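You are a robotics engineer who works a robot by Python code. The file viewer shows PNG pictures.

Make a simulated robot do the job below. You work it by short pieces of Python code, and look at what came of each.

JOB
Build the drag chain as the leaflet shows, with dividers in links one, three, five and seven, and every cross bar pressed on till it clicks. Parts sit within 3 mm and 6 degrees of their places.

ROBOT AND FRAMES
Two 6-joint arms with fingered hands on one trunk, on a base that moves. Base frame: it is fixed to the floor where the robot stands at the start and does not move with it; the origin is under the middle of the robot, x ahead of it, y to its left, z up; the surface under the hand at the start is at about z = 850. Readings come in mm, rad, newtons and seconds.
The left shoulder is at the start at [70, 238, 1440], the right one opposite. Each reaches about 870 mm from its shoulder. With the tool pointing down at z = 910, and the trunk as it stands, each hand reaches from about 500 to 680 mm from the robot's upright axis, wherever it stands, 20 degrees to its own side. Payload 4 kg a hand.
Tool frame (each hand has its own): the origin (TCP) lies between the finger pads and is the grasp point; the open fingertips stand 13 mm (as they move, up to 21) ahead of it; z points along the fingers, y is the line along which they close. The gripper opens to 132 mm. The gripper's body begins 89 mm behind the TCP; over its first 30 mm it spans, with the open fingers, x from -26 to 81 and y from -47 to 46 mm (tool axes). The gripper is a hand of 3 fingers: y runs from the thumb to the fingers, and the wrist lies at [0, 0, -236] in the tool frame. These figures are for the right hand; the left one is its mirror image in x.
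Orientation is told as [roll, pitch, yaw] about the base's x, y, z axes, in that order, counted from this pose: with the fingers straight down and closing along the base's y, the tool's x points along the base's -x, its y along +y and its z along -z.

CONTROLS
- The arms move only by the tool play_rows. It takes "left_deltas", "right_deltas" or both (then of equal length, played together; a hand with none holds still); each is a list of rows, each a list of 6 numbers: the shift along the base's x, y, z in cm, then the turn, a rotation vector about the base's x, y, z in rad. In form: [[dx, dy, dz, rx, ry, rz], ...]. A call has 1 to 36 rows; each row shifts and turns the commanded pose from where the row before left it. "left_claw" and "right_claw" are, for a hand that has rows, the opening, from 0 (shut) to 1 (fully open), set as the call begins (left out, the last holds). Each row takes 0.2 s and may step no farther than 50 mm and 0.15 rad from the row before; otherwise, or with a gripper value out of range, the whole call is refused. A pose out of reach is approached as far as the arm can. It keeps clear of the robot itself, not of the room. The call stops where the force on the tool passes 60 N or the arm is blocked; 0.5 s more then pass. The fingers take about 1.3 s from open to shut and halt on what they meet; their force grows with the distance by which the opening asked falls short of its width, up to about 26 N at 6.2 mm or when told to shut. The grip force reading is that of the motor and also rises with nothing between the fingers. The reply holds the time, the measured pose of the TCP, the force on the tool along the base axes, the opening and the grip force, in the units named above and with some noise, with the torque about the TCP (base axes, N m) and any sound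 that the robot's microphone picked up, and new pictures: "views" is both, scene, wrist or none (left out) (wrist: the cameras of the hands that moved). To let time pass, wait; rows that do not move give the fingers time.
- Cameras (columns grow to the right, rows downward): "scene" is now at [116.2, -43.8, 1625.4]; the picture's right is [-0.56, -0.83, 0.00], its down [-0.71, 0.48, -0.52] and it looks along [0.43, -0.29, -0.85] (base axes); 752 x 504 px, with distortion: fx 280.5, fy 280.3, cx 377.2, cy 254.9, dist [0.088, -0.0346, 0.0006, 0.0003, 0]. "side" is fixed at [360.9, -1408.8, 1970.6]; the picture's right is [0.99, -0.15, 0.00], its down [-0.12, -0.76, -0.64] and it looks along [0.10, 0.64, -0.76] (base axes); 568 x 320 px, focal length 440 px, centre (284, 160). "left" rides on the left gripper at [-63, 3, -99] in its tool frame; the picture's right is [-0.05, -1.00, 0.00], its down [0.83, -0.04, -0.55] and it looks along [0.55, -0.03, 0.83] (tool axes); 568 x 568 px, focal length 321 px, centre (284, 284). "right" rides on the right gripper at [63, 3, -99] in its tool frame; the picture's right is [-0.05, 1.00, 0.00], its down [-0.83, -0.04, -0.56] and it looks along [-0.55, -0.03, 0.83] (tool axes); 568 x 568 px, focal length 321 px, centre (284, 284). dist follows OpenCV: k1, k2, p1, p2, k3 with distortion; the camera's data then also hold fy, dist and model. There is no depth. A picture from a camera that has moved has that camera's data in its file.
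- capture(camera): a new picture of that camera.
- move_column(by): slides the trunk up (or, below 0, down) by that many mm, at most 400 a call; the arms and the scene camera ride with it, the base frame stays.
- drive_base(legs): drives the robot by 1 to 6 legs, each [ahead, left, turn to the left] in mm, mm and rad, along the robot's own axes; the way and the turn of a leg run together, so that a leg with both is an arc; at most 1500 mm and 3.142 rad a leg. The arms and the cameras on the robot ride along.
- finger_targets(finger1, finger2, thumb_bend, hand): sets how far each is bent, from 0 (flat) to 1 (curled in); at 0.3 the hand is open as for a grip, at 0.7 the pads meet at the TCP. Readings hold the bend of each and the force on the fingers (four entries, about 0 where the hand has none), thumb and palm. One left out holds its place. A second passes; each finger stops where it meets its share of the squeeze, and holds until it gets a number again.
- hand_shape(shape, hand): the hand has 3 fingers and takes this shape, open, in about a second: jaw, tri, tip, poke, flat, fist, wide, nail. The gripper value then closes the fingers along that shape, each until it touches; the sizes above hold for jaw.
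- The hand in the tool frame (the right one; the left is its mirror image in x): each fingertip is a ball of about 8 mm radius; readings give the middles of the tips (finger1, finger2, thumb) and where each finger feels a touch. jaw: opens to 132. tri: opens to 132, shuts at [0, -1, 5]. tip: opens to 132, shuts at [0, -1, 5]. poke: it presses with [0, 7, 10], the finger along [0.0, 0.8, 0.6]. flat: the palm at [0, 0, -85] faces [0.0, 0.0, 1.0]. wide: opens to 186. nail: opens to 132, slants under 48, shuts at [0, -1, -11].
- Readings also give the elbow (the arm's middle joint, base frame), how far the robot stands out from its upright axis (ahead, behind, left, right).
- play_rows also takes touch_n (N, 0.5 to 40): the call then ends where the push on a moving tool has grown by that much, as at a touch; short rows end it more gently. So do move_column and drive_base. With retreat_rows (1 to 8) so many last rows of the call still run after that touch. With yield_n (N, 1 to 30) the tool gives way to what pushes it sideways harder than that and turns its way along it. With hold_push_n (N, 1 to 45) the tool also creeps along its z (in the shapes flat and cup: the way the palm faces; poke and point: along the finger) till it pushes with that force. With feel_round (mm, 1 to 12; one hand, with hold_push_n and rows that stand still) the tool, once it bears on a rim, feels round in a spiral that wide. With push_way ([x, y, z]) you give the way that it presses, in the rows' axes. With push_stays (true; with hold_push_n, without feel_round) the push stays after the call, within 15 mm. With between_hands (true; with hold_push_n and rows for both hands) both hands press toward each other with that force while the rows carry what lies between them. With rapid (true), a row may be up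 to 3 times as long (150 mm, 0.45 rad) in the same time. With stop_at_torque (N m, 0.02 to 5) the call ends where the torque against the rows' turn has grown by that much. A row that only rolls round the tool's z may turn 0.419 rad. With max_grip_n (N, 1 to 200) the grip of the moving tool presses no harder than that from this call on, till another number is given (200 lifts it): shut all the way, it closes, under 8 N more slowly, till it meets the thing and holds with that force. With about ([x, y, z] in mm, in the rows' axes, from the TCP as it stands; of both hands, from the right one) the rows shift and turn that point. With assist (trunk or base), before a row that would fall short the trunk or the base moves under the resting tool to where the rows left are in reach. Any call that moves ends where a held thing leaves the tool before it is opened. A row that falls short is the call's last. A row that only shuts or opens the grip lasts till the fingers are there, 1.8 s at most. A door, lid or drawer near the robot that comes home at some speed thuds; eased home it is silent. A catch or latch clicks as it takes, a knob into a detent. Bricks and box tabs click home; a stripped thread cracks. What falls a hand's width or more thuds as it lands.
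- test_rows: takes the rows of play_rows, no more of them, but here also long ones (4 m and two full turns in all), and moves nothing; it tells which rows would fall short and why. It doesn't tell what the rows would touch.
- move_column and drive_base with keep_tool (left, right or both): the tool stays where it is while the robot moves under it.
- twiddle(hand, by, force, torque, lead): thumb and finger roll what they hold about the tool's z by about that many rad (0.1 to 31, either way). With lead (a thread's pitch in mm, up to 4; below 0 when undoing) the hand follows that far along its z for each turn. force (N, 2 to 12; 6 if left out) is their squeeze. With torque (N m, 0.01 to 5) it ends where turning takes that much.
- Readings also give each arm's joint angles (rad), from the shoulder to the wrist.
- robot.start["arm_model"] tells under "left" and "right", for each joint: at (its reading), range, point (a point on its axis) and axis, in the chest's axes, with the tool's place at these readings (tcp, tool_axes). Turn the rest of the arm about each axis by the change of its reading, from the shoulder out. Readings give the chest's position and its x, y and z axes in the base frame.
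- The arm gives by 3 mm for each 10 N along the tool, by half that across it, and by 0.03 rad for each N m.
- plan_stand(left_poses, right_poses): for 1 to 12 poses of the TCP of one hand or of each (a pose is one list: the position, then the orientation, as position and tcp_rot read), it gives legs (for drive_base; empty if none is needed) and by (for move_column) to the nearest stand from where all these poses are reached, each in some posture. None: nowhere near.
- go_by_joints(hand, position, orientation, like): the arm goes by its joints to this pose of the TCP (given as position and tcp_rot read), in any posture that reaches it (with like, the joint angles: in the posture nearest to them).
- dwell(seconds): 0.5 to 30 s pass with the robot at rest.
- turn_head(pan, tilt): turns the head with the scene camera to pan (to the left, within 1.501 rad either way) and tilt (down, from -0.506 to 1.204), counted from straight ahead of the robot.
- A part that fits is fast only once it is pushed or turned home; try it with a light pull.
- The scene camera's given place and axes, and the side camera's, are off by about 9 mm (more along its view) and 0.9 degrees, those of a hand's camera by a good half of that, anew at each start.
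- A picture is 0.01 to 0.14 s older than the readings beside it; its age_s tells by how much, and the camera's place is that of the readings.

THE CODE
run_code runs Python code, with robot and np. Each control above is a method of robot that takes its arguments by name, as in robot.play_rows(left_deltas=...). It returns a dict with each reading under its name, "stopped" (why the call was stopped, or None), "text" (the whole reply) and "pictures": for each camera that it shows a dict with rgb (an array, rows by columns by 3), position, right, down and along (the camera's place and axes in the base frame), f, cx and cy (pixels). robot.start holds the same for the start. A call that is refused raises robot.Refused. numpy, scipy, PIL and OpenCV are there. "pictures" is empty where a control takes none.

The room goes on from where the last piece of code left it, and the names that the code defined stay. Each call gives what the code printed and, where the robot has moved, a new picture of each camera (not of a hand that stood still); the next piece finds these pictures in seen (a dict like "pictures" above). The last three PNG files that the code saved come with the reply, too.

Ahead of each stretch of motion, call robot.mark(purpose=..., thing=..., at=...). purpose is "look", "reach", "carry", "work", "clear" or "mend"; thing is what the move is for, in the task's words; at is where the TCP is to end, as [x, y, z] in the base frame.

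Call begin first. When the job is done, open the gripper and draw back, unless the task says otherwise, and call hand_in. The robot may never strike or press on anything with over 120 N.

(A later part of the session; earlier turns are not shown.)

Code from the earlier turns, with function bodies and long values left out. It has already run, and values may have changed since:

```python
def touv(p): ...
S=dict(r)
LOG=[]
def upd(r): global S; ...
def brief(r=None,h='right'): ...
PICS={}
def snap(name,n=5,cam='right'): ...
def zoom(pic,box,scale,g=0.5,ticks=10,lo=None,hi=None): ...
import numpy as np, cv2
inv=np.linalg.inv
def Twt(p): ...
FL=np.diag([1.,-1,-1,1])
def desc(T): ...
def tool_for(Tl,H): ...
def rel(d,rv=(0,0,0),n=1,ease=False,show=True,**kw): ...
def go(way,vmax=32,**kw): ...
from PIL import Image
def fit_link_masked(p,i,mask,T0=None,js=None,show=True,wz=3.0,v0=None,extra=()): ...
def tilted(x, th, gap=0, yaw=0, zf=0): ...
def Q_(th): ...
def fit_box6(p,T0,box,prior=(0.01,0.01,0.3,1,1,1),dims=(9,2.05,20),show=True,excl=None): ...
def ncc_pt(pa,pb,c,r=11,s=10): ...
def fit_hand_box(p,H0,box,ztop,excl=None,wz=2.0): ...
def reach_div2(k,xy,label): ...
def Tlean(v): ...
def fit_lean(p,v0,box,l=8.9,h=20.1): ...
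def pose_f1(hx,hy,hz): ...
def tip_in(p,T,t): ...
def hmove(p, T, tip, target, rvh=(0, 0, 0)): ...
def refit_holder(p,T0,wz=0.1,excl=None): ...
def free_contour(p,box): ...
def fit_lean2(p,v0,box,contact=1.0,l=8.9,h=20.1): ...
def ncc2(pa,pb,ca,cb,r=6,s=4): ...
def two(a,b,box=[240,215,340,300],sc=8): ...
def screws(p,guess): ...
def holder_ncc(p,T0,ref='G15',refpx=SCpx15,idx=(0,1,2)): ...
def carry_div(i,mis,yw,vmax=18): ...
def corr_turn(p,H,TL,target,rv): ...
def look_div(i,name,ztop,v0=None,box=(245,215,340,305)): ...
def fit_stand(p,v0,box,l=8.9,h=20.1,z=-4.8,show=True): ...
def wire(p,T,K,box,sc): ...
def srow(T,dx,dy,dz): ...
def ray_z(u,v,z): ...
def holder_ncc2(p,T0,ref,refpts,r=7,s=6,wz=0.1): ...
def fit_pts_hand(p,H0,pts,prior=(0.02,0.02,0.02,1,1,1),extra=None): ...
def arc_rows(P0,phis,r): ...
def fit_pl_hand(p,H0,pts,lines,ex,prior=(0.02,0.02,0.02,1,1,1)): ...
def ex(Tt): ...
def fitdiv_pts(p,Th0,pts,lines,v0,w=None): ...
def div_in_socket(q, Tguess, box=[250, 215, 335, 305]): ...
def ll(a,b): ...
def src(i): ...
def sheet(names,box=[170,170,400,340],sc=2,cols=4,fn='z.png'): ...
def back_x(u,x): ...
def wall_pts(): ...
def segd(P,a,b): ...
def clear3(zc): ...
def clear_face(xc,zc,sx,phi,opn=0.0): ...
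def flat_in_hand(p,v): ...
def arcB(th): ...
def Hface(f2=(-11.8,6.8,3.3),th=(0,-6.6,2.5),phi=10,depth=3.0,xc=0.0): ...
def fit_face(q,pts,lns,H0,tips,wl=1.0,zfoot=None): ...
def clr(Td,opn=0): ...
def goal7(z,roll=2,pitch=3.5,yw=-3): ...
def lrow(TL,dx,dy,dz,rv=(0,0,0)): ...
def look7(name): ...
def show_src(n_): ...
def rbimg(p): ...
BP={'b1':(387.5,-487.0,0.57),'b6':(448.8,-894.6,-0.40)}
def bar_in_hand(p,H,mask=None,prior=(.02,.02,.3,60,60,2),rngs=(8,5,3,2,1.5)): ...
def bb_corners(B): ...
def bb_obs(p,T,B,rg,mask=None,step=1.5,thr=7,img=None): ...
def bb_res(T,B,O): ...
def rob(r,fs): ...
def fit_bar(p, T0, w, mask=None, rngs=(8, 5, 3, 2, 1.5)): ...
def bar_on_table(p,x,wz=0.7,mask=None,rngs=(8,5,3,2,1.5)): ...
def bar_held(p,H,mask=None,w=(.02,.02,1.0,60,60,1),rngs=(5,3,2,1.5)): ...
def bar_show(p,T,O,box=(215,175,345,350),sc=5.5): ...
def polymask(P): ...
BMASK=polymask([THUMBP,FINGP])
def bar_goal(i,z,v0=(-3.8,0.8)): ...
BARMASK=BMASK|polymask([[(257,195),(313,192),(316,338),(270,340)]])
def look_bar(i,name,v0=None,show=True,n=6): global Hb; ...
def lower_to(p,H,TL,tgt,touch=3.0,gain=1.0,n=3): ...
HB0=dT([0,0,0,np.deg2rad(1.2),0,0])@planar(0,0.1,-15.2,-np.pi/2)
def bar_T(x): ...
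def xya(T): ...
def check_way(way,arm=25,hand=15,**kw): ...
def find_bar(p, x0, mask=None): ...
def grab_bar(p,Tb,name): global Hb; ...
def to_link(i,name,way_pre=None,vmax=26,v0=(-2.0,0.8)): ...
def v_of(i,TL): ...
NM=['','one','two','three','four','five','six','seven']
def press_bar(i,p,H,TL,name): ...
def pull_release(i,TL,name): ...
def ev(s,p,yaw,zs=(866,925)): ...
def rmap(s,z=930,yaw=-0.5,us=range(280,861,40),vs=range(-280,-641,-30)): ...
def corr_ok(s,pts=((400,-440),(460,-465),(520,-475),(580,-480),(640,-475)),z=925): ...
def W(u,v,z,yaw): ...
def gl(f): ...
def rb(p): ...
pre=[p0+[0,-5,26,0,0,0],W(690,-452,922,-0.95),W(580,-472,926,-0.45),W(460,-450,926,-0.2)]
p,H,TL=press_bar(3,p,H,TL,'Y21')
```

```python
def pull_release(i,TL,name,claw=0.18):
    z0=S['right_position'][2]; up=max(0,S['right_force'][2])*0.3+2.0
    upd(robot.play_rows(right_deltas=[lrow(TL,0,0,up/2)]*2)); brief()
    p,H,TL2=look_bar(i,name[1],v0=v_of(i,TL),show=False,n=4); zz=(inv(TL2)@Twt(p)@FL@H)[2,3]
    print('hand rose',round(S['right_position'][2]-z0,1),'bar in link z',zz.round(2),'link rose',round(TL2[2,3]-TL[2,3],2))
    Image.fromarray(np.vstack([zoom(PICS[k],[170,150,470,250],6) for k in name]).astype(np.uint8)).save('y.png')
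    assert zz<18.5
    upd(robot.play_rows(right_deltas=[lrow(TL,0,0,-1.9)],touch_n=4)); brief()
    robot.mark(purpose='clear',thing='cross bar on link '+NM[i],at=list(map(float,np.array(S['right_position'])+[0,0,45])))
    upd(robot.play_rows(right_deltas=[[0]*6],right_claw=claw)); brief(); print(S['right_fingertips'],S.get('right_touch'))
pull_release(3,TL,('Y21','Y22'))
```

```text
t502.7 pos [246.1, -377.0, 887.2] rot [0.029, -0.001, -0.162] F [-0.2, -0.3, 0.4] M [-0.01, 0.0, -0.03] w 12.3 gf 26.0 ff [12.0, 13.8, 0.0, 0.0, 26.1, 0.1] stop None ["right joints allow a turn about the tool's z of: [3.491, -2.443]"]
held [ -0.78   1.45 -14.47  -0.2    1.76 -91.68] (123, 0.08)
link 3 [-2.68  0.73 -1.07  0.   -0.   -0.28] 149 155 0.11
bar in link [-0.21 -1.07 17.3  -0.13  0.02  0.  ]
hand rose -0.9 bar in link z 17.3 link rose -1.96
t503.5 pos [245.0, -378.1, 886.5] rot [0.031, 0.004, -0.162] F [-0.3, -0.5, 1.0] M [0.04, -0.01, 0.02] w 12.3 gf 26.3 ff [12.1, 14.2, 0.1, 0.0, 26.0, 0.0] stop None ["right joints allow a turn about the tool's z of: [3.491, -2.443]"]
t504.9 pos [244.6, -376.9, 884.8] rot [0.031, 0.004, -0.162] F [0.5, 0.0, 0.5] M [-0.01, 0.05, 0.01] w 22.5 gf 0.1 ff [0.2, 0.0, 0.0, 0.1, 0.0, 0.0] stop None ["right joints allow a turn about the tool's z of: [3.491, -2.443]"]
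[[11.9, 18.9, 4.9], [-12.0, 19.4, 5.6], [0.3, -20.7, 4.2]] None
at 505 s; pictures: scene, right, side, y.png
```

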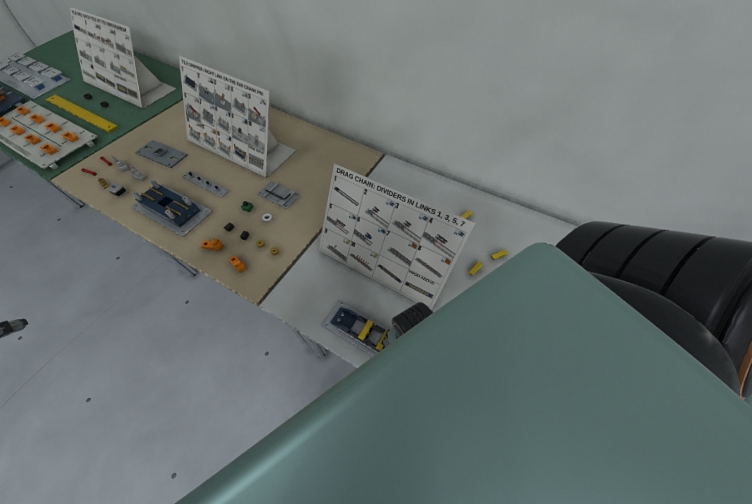

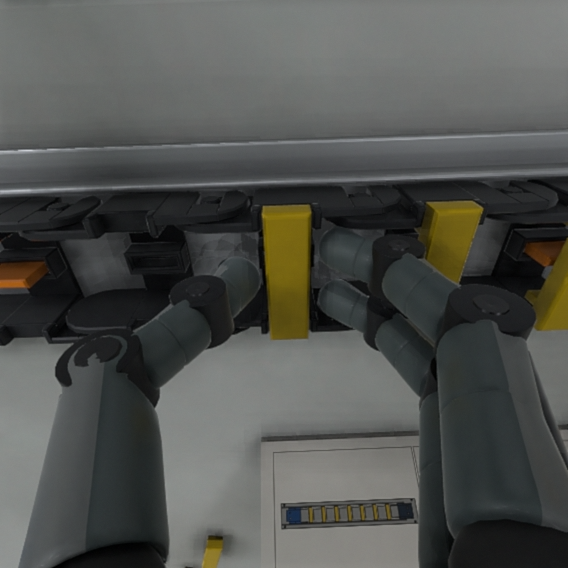

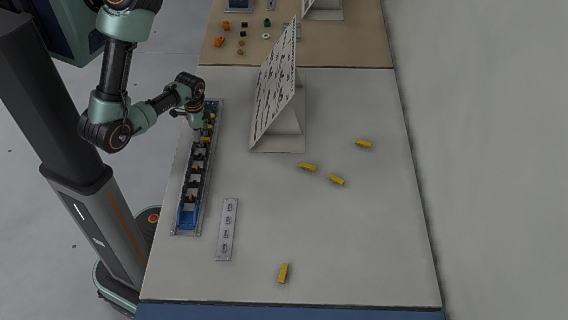

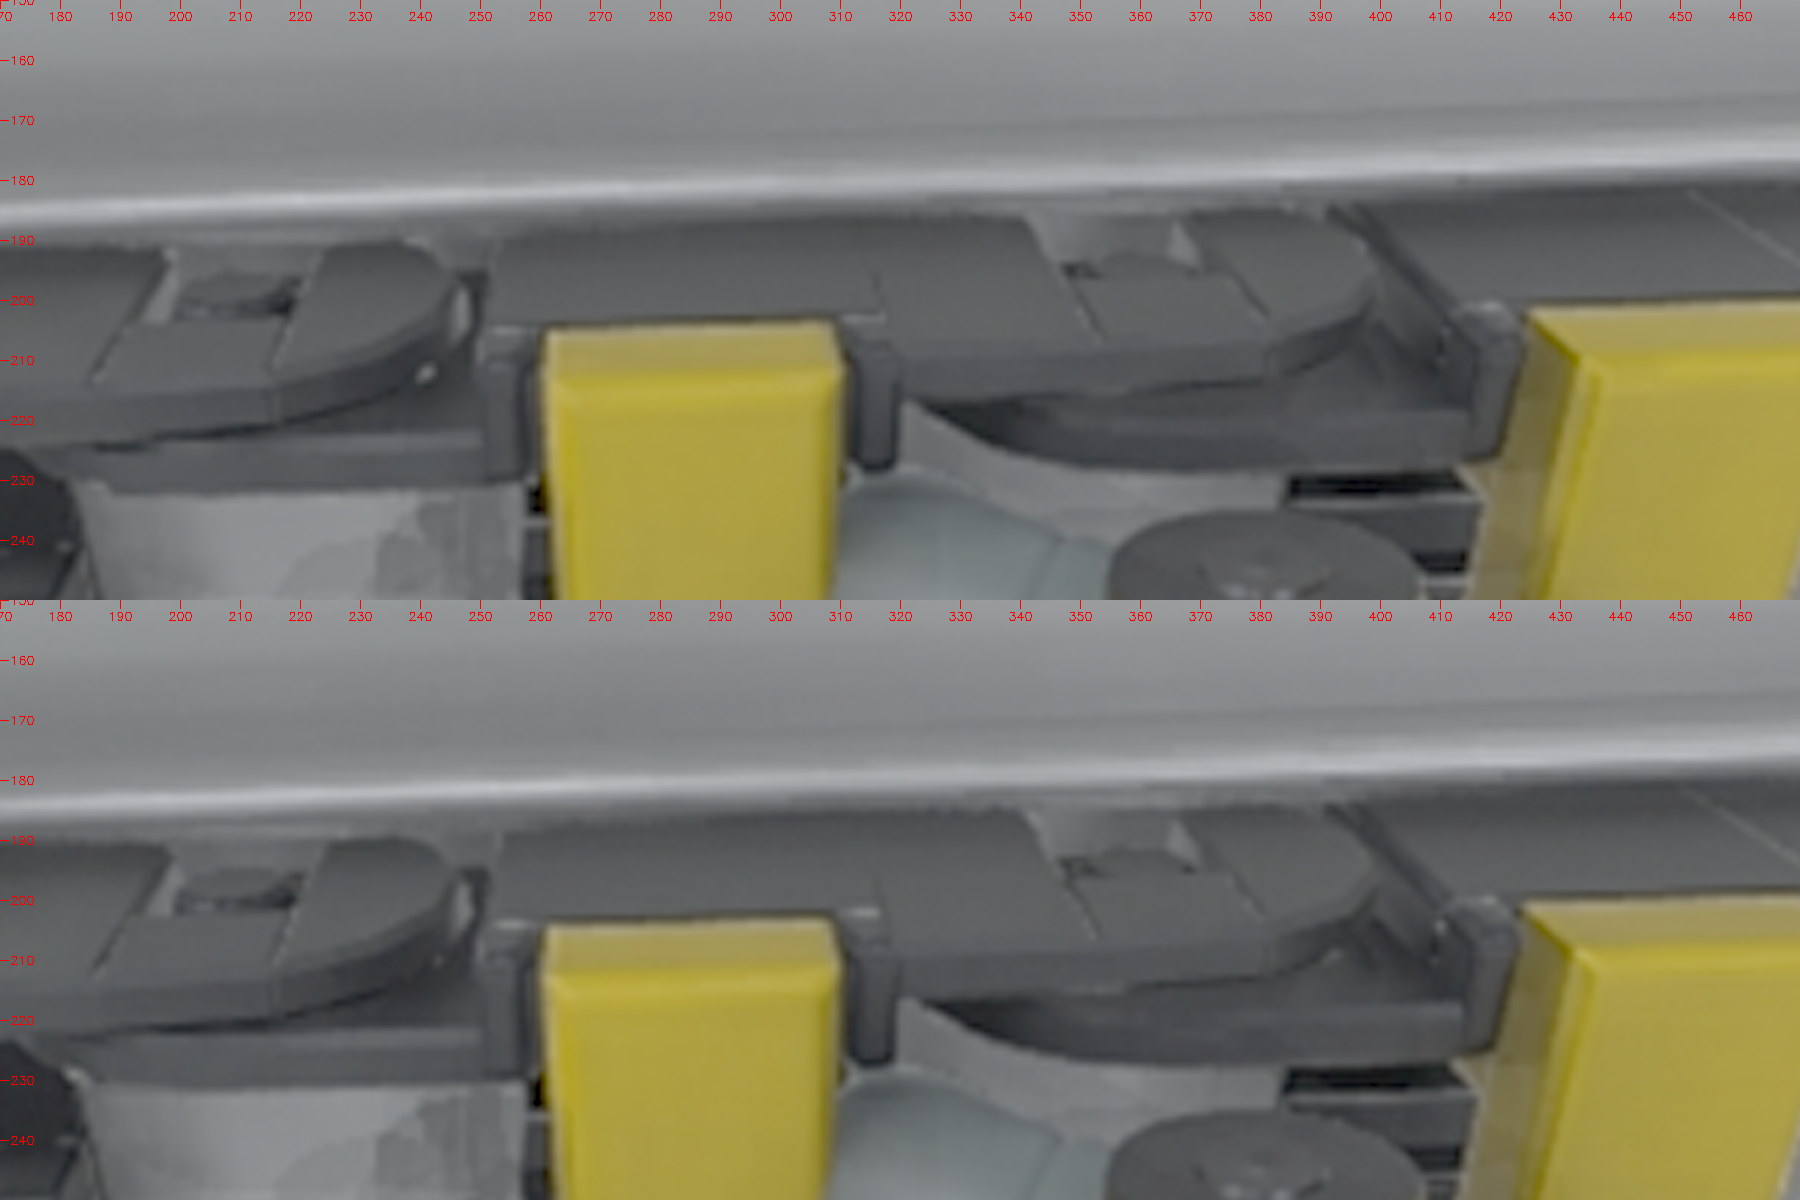

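```python
for l in LOG[-32:]:
    print(round(l['clock'],1),l['right_position'],l['right_force'],l['right_grip_width'],l.get('heard'),l['stopped'],l['chest position'][2])
p=snap('Y23',6)
TLc=fit_link_masked(p,3,BARMASK,wz=0.5,v0=v_of(3,TL))
Hc,O=bar_held(p,H,BMASK,w=(.02,.02,0.7,60,60,1)); print('bar in link',desc(inv(TLc)@Twt(p)@FL@Hc))
```

```text
456.7 [267.5, -269.5, 904.7] [0.3, 0.1, -0.6] 11.6 None None 1489.5
457.7 [267.4, -270.3, 897.7] [-0.3, -0.2, 0.0] 11.6 None None 1489.5
458.5 [266.7, -268.6, 895.1] [0.3, -0.1, -0.1] 11.6 None None 1489.5
460.4 [267.4, -268.0, 887.6] [-0.4, -0.5, 2.1] 11.5 snap None 1489.5
461.9 [267.7, -267.9, 887.4] [-0.4, -1.0, 3.3] 11.6 None stopped in row 4 (right hand): the force on the tool changed by as much as was asked; the commanded pose now lies on the row's line, as far along as the tool got 1490.2
462.7 [268.6, -267.6, 889.4] [0.5, 0.4, 0.1] 11.6 None None 1489.1
463.4 [267.4, -269.0, 888.0] [0.0, -0.3, -0.4] 11.5 None None 1489.1
464.9 [266.7, -267.5, 888.3] [-0.3, -0.2, 0.7] 29.4 None None 1489.1
465.9 [266.8, -267.6, 933.4] [0.1, 0.0, 0.6] 30.0 None None 1489.1
468.2 [295.3, -117.5, 933.3] [0.2, -0.9, -0.9] 30.0 None None 1489.3
469.9 [370.9, -17.8, 890.9] [-0.1, 0.6, -1.0] 34.6 None None 1488.6
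470.9 [368.3, -18.2, 865.1] [-0.6, 0.3, -0.1] 34.6 None None 1488.6
472.6 [368.7, -17.3, 866.0] [0.4, -0.9, 0.1] 12.9 None None 1488.6
472.9 [368.7, -17.4, 866.0] [0.4, 0.2, 0.8] 12.7 None None 1488.6
476.5 [255.2, -324.0, 901.0] [-0.1, 0.6, -0.7] 12.7 None None 1491.1
477.6 [256.5, -323.4, 894.3] [0.9, -0.7, 0.4] 12.7 None None 1491.1
480.0 [256.6, -323.7, 886.8] [0.5, -0.7, 2.0] 12.7 snap stopped in row 8 (right hand): the force on the tool changed by as much as was asked; the commanded pose now lies on the row's line, as far along as the tool got 1491.1
480.9 [256.5, -322.9, 888.0] [0.0, 2.0, -0.8] 12.6 None None 1491.1
481.4 [256.5, -323.9, 886.9] [0.7, 0.6, -0.4] 12.6 None None 1491.1
482.7 [256.5, -324.0, 887.0] [0.2, -0.3, 0.0] 23.9 None None 1491.1
483.8 [256.3, -322.5, 930.8] [0.2, -0.4, 0.1] 24.5 None None 1491.1
485.9 [310.8, -441.8, 932.5] [-0.3, 0.2, -0.1] 24.5 None None 1489.7
490.3 [664.6, -501.6, 893.3] [0.3, 0.2, 0.1] 36.0 None None 1490.1
491.4 [657.7, -502.9, 865.9] [0.2, -0.7, -0.2] 36.0 None None 1490.1
492.1 [658.3, -503.7, 865.0] [0.3, 0.3, -0.3] 25.4 None None 1490.1
493.0 [657.9, -504.1, 865.1] [0.2, 0.2, 1.2] 11.5 None None 1490.1
499.0 [246.2, -378.6, 903.1] [0.0, -0.2, -0.3] 11.6 None None 1489.4
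500.0 [245.3, -377.3, 895.6] [-0.2, 0.4, -1.3] 11.8 None None 1489.4
502.0 [245.2, -378.0, 888.1] [-0.2, -0.9, 7.7] 12.0 snap None 1489.7
502.7 [246.1, -377.0, 887.2] [-0.2, -0.3, 0.4] 12.3 None None 1489.8
503.5 [245.0, -378.1, 886.5] [-0.3, -0.5, 1.0] 12.3 None None 1489.9
504.9 [244.6, -376.9, 884.8] [0.5, 0.0, 0.5] 22.5 None None 1489.9
link 3 [-2.49  1.81  0.16  0.    0.   -0.25] 152 159 0.09
held [ -0.4    0.87 -12.91   0.24   1.9  -91.46] (132, 0.1)
bar in link [-0.12 -0.78 17.77  0.28  0.2   0.08]
at 505 s; pictures: none, as the robot has not moved
```

```python
gb=tool_for(bar_T(BP['b4']),HB0); print(gb.round(2),touv(gb[:3]))
rel([0,0,34],n=2)
assert not S['stopped']
way2=[W(345,-365,930,-0.17),W(460,-450,930,-0.2),W(580,-474,926,-0.45),W(690,-478,915,-0.72),gb+[0,0,28,0,0,0]]
check_way(way2)
robot.mark(purpose='reach',thing='cross bar for link four',at=list(map(float,gb[:3])))
go(way2,claw=0.26,vmax=32,check=True)
p=snap('Y24',6); Tb=find_bar(p,BP['b4'])
```

```text
[ 660.26 -598.94  865.4     0.02    0.     -0.79] [ 753.4  -476.51]
t505.7 pos [243.4, -378.8, 919.7] rot [0.031, 0.004, -0.162] F [0.0, -0.2, -0.8] M [0.03, 0.01, 0.0] w 22.6 gf 0.0 ff [0.0, 0.0, 0.1, 0.1, 0.0, 0.0] stop None ["right joints allow a turn about the tool's z of: [3.491, -2.443]"]
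{'n': 14, 'err': 0.2, 'q1': -0.99, 'q2': (-0.13, 1.28), 'q4': (0.85, 2.17), 'q6': -1.48, 'q7': (-0.53, 0.15), 'arm': 81, 'hand': 34}
t509.6 pos [661.5, -600.5, 893.6] rot [0.018, -0.004, -0.789] F [0.0, 0.2, 0.5] M [-0.01, 0.0, 0.0] w 34.3 gf 0.1 ff [0.0, 0.0, 0.0, 0.0, 0.0, 0.0] stop None ["right joints allow a turn about the tool's z of: [3.491, -2.443]"]
patch [ 657.2 -594.4] 0.78 4443
bar [ 661.05 -598.15  849.77    0.      0.     44.38] (177, 0.06) in hand [  1.83  -0.31 -44.18   0.16   0.98 -90.18]
at 510 s; pictures: scene, right, side
```

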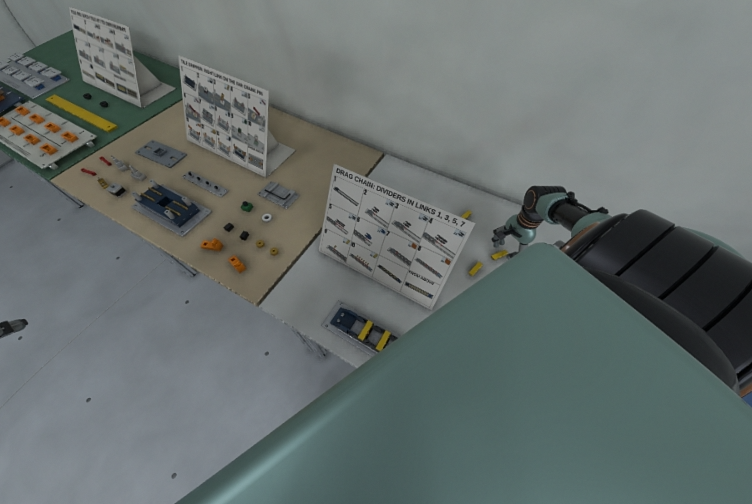

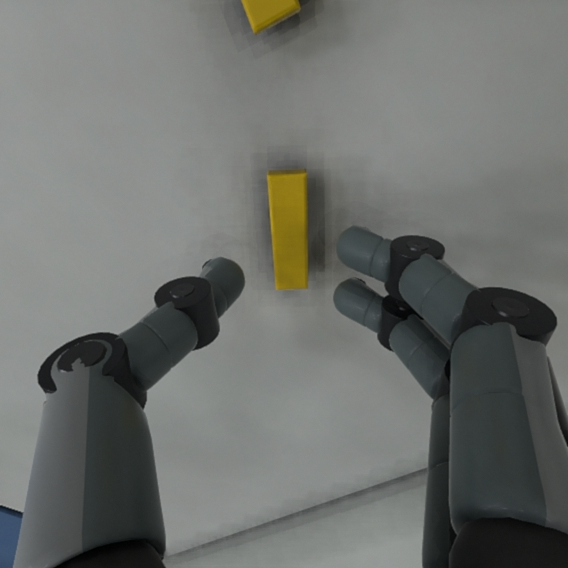

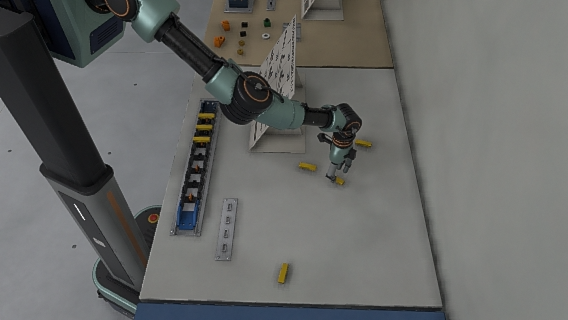

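```python
p=grab_bar(p,Tb,'Y25')
```

```text
t511.8 pos [660.4, -595.4, 864.9] rot [0.016, -0.005, -0.799] F [-0.2, 0.0, 0.3] M [-0.02, 0.02, 0.02] w 34.3 gf 0.1 ff [0.0, 0.0, 0.1, 0.1, 0.3, 0.1] stop None ["right joints allow a turn about the tool's z of: [3.491, -2.443]"]
bar [ 660.25 -595.55  849.96   -0.     -0.     44.48] (223, 0.08) in hand [  1.05   1.55 -15.03   0.33   0.94 -89.73]
t512.5 pos [659.3, -595.8, 865.0] rot [0.016, -0.007, -0.799] F [-0.6, -0.2, -0.1] M [-0.01, 0.03, 0.02] w 22.2 gf 0.1 ff [0.1, 0.0, 0.0, 0.0, 0.5, 0.0] stop None ["right joints allow a turn about the tool's z of: [3.491, -2.443]"]
t513.4 pos [659.5, -595.8, 864.8] rot [0.016, -0.007, -0.799] F [-0.1, -1.0, -0.9] M [-0.02, 0.02, -0.03] w 12.4 gf 25.6 ff [11.9, 12.0, 0.1, 0.1, 24.0, 0.0] stop None ["right joints allow a turn about the tool's z of: [3.491, -2.443]"]
held [ -0.74   0.09 -14.35   0.18   1.62 -89.74] (128, 0.09)
tips [[12.5, 12.7, 9.6], [12.8, -10.9, 10.1], [-13.6, 0.4, 11.4]]
at 513 s; pictures: scene, right, side
```

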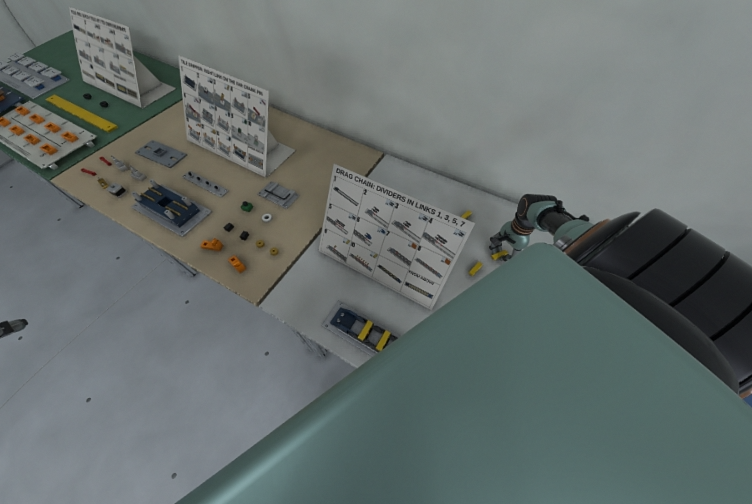

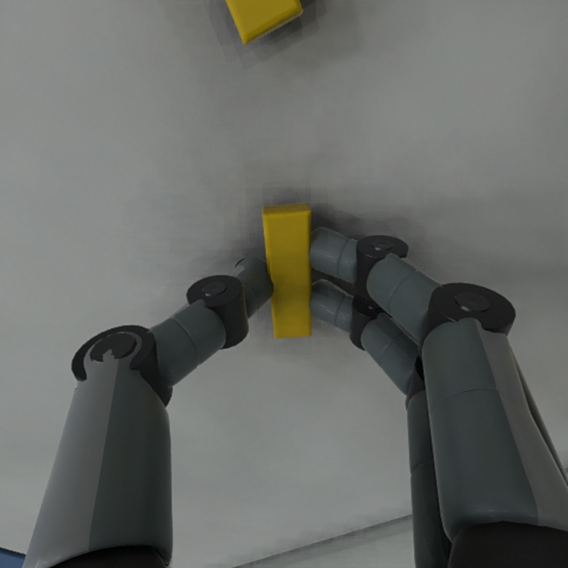

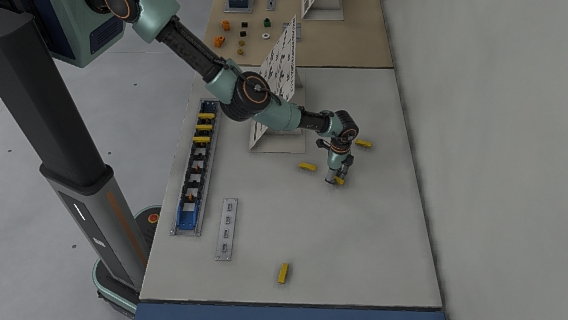

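```python
p0=np.r_[S['right_position'],S['right_tcp_rot']]
pre=[p0+[-10,0,26,0,0,0],W(680,-478,920,-0.65),W(580,-474,924,-0.42),W(460,-455,924,-0.2)]
p,H,TL=to_link(4,'Y26',way_pre=pre,vmax=28,v0=(-3.0,0.8)); Hb=H.copy()
```

```text
{'n': 14, 'err': 0.3, 'q1': -0.97, 'q2': (-0.0, 1.27), 'q4': (0.68, 2.18), 'q6': -1.33, 'q7': (-0.57, 0.11), 'arm': 80, 'hand': 37}
t518.5 pos [235.4, -433.2, 901.1] rot [0.035, -0.002, -0.194] F [0.1, 0.1, -0.5] M [0.0, -0.03, -0.03] w 12.5 gf 26.0 ff [12.1, 12.6, 0.1, 0.0, 24.6, 0.1] stop None ["right joints allow a turn about the tool's z of: [3.316, -2.443]"]
held [ -0.88   0.15 -14.12   0.02   1.76 -89.66] (126, 0.14)
link 4 [-3.24  1.67 -0.4   0.    0.   -0.23] 122 122 0.13
bar in link [ 0.32 -1.05 31.63 -0.08 -0.17  0.02]
at 519 s; pictures: scene, right, side, z.png
```

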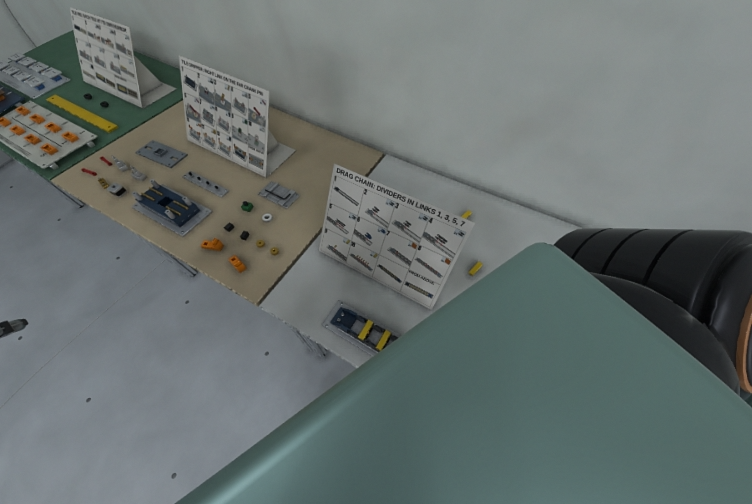

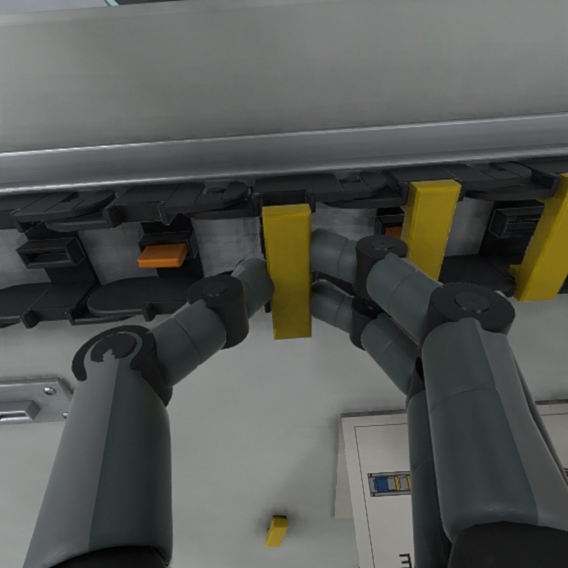

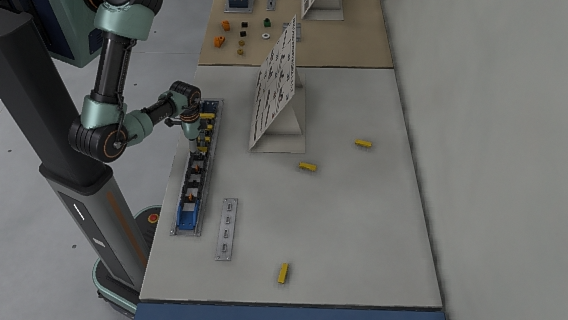

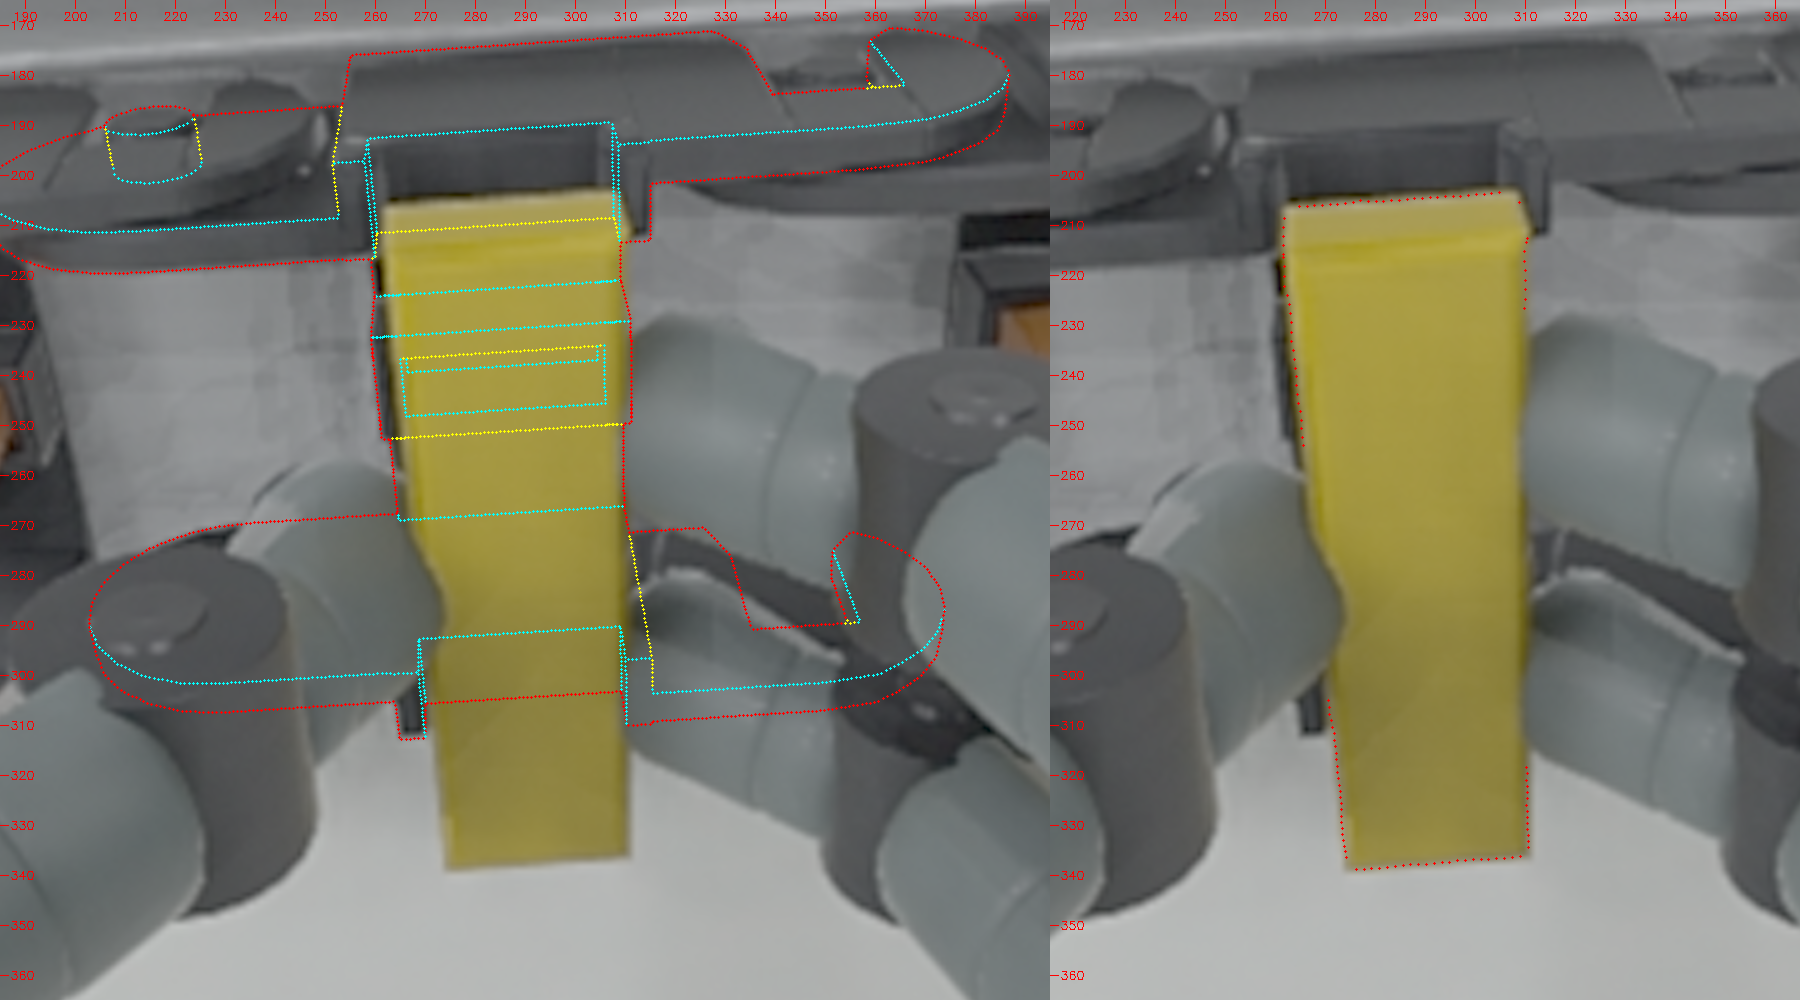

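```python
lower_to(p,H,TL,[-0.15,-0.5,24.8])
p,H,TL=look_bar(4,'Y27',v0=v_of(4,TL))
e=(inv(TL)@Twt(p)@FL@H)[:3,3]
assert abs(e[0]+0.15)<0.9 and abs(e[1]+0.55)<0.9 and not S['stopped'], e
p,H,TL=press_bar(4,p,H,TL,'Y28')
```

```text
move [-0.63 -0.35 -6.83] [0. 0. 0.]
t519.6 pos [234.3, -434.2, 896.2] rot [0.035, -0.002, -0.194] F [0.9, 0.6, -0.3] M [-0.01, 0.0, -0.02] w 12.5 gf 26.1 ff [12.1, 12.5, 0.1, 0.0, 24.5, 0.0] stop None ["right joints allow a turn about the tool's z of: [3.316, -2.443]"]
held [ -0.83   0.25 -14.01   0.02   1.92 -89.79] (127, 0.14)
link 4 [-2.62  0.56 -0.74 -0.   -0.   -0.1 ] 124 124 0.11
bar in link [-0.35 -0.9  25.48 -0.16 -0.05 -0.21]
t521.5 pos [233.2, -433.6, 886.2] rot [0.037, -0.002, -0.194] F [0.2, -1.2, 8.3] M [0.0, -0.01, -0.01] w 13.1 gf 26.1 ff [12.9, 12.9, 0.0, 0.0, 26.1, 0.1] stop None ["right joints allow a turn about the tool's z of: [3.316, -2.443]", 'heard: snap']
HEARD snap [[10.9, 7.4, 4.3], [-11.4, 8.0, 3.8], [-0.4, -8.5, 4.0]]
held [ -1.07   0.37 -13.78  -0.04   1.85 -89.51] (126, 0.09)
link 4 [-3.59  0.74  0.03 -0.   -0.   -0.  ] 148 149 0.09
bar in link [-0.14 -1.3  17.13 -0.4  -0.15  0.14]
at 521 s; pictures: scene, right, side, z.png
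```

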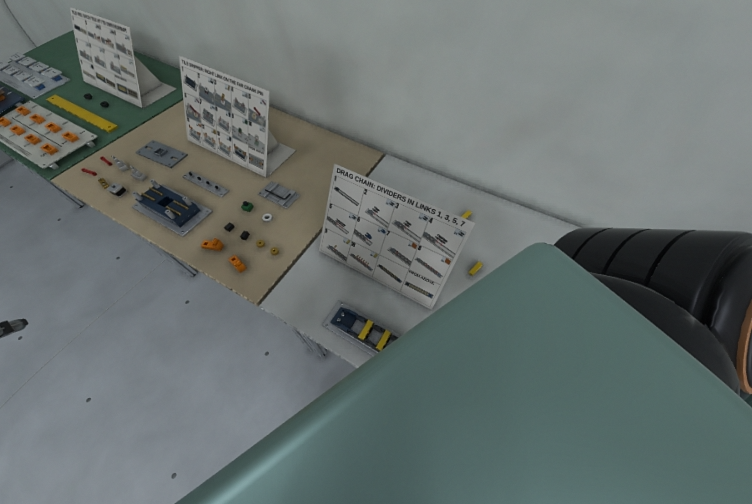

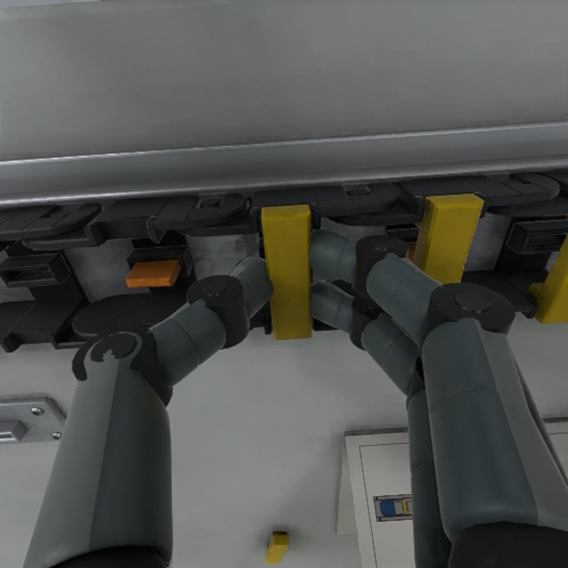

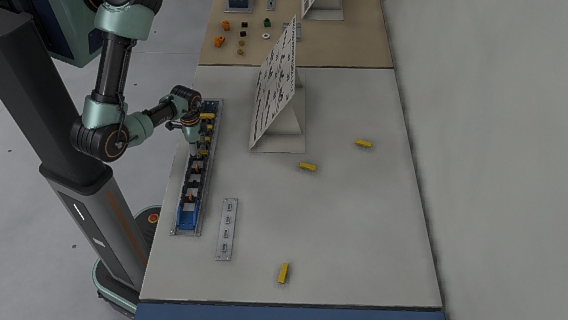

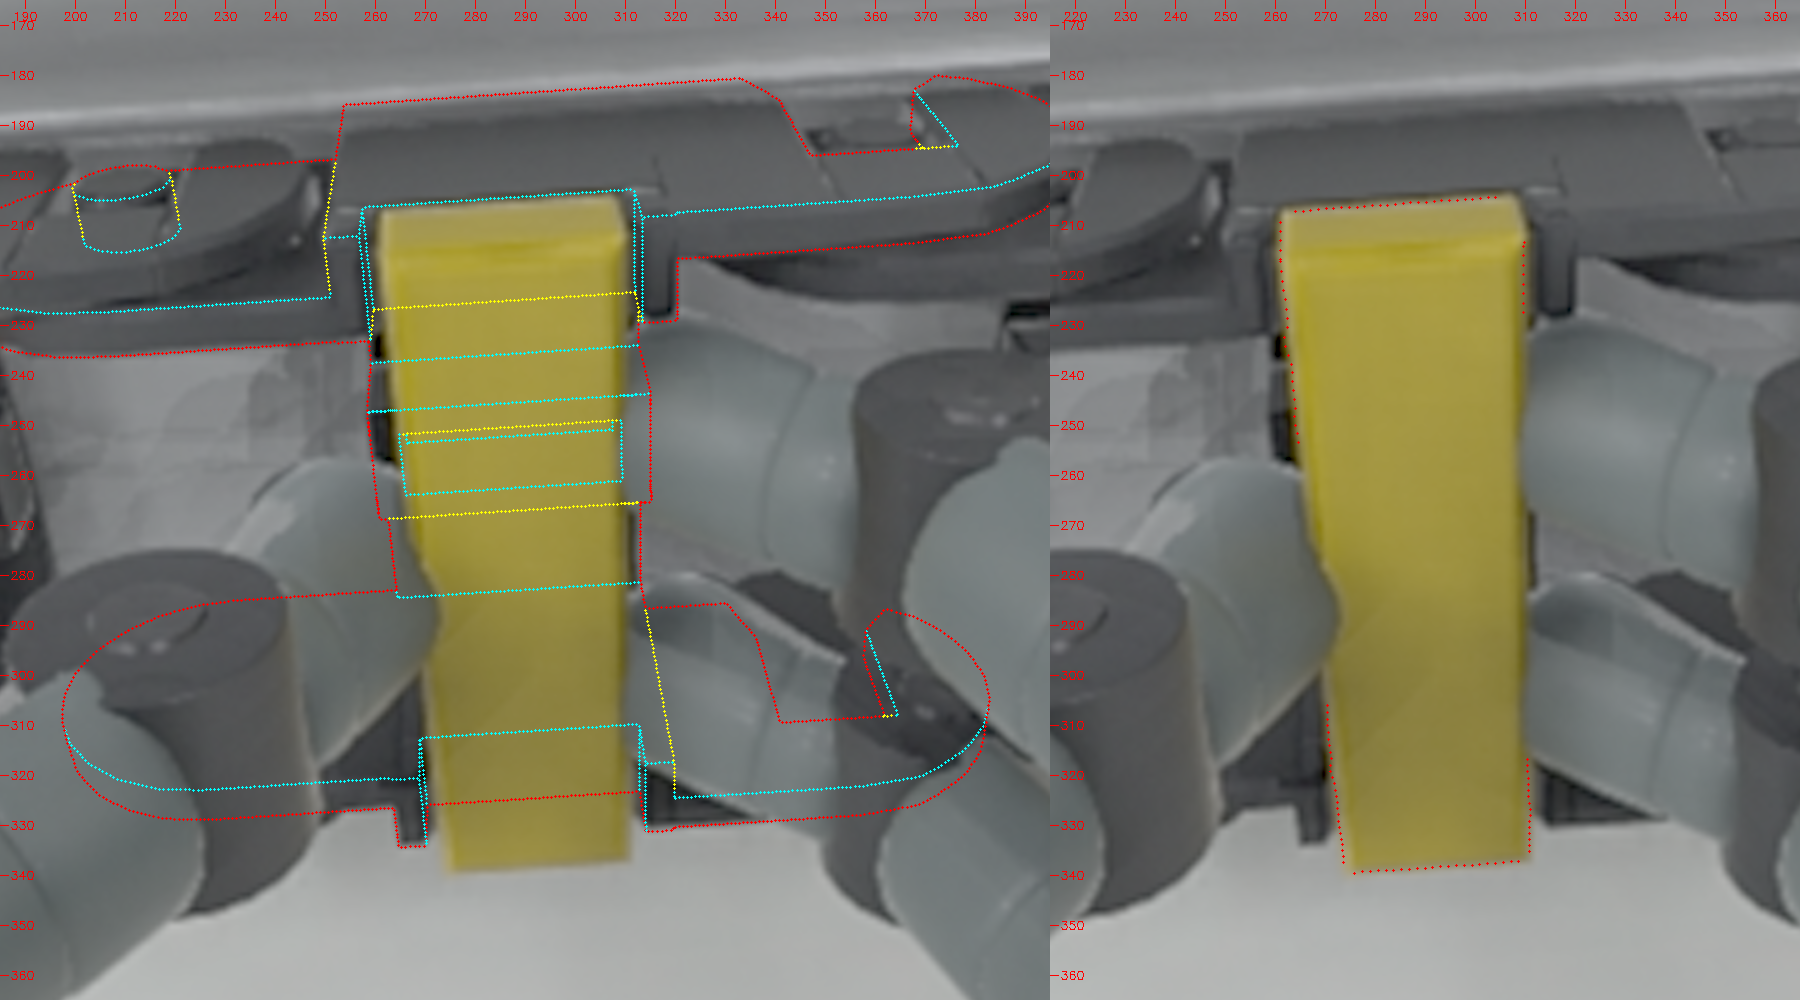

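```python
def pull_release(i,TL,name,claw=0.18):
    z0=S['right_position'][2]; up=2.9 if S['stopped'] else 6.2; F0=max(0,S['right_force'][2])
    upd(robot.play_rows(right_deltas=[lrow(TL,0,0,up/3)]*3,touch_n=F0+6)); brief()
    p,H,TL2=look_bar(i,name[1],v0=v_of(i,TL),show=False,n=4); zz=(inv(TL2)@Twt(p)@FL@H)[2,3]
    print('hand rose',round(S['right_position'][2]-z0,1),'bar in link z',zz.round(2),'link rose',round(TL2[2,3]-TL[2,3],2))
    Image.fromarray(np.vstack([zoom(PICS[k],[170,150,470,250],6) for k in name]).astype(np.uint8)).save('y.png')
    assert zz<18.5
    upd(robot.play_rows(right_deltas=[lrow(TL,0,0,-2.1)],touch_n=4)); brief()
    robot.mark(purpose='clear',thing='cross bar on link '+NM[i],at=list(map(float,np.array(S['right_position'])+[0,0,35])))
    upd(robot.play_rows(right_deltas=[[0]*6],right_claw=claw)); brief(); print(S['right_fingertips'],S.get('right_touch'))
pull_release(4,TL,('Y28','Y29'))
```

```text
t522.4 pos [233.6, -434.8, 888.3] rot [0.037, 0.0, -0.194] F [1.0, 2.4, 0.0] M [0.04, -0.01, 0.02] w 12.7 gf 25.7 ff [12.8, 12.7, 0.0, 0.0, 23.1, 0.0] stop None ["right joints allow a turn about the tool's z of: [3.316, -2.443]"]
held [ -0.86   0.43 -14.05   0.21   1.79 -89.43] (125, 0.09)
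link 4 [-3.05  1.29  3.53 -0.01 -0.01 -0.28] 150 150 0.1
bar in link [-0.21 -0.94 17.62  0.06 -0.33  0.32]
hand rose 2.1 bar in link z 17.62 link rose 3.5
t522.9 pos [234.5, -435.1, 887.1] rot [0.035, -0.002, -0.195] F [0.6, 2.1, -0.8] M [0.04, 0.04, -0.02] w 12.7 gf 26.1 ff [12.8, 12.5, 0.1, 0.0, 23.4, 0.0] stop None ["right joints allow a turn about the tool's z of: [3.316, -2.443]"]
t524.2 pos [234.4, -434.5, 887.5] rot [0.035, -0.002, -0.195] F [-0.1, -0.4, -0.4] M [0.01, -0.01, -0.01] w 23.5 gf 0.0 ff [0.0, 0.1, 0.1, 0.0, 0.0, 0.0] stop None ["right joints allow a turn about the tool's z of: [3.316, -2.443]"]
[[10.9, 19.4, 3.5], [-12.1, 19.2, 4.5], [0.2, -19.7, 4.6]] None
at 524 s; pictures: scene, right, side, y.png
```

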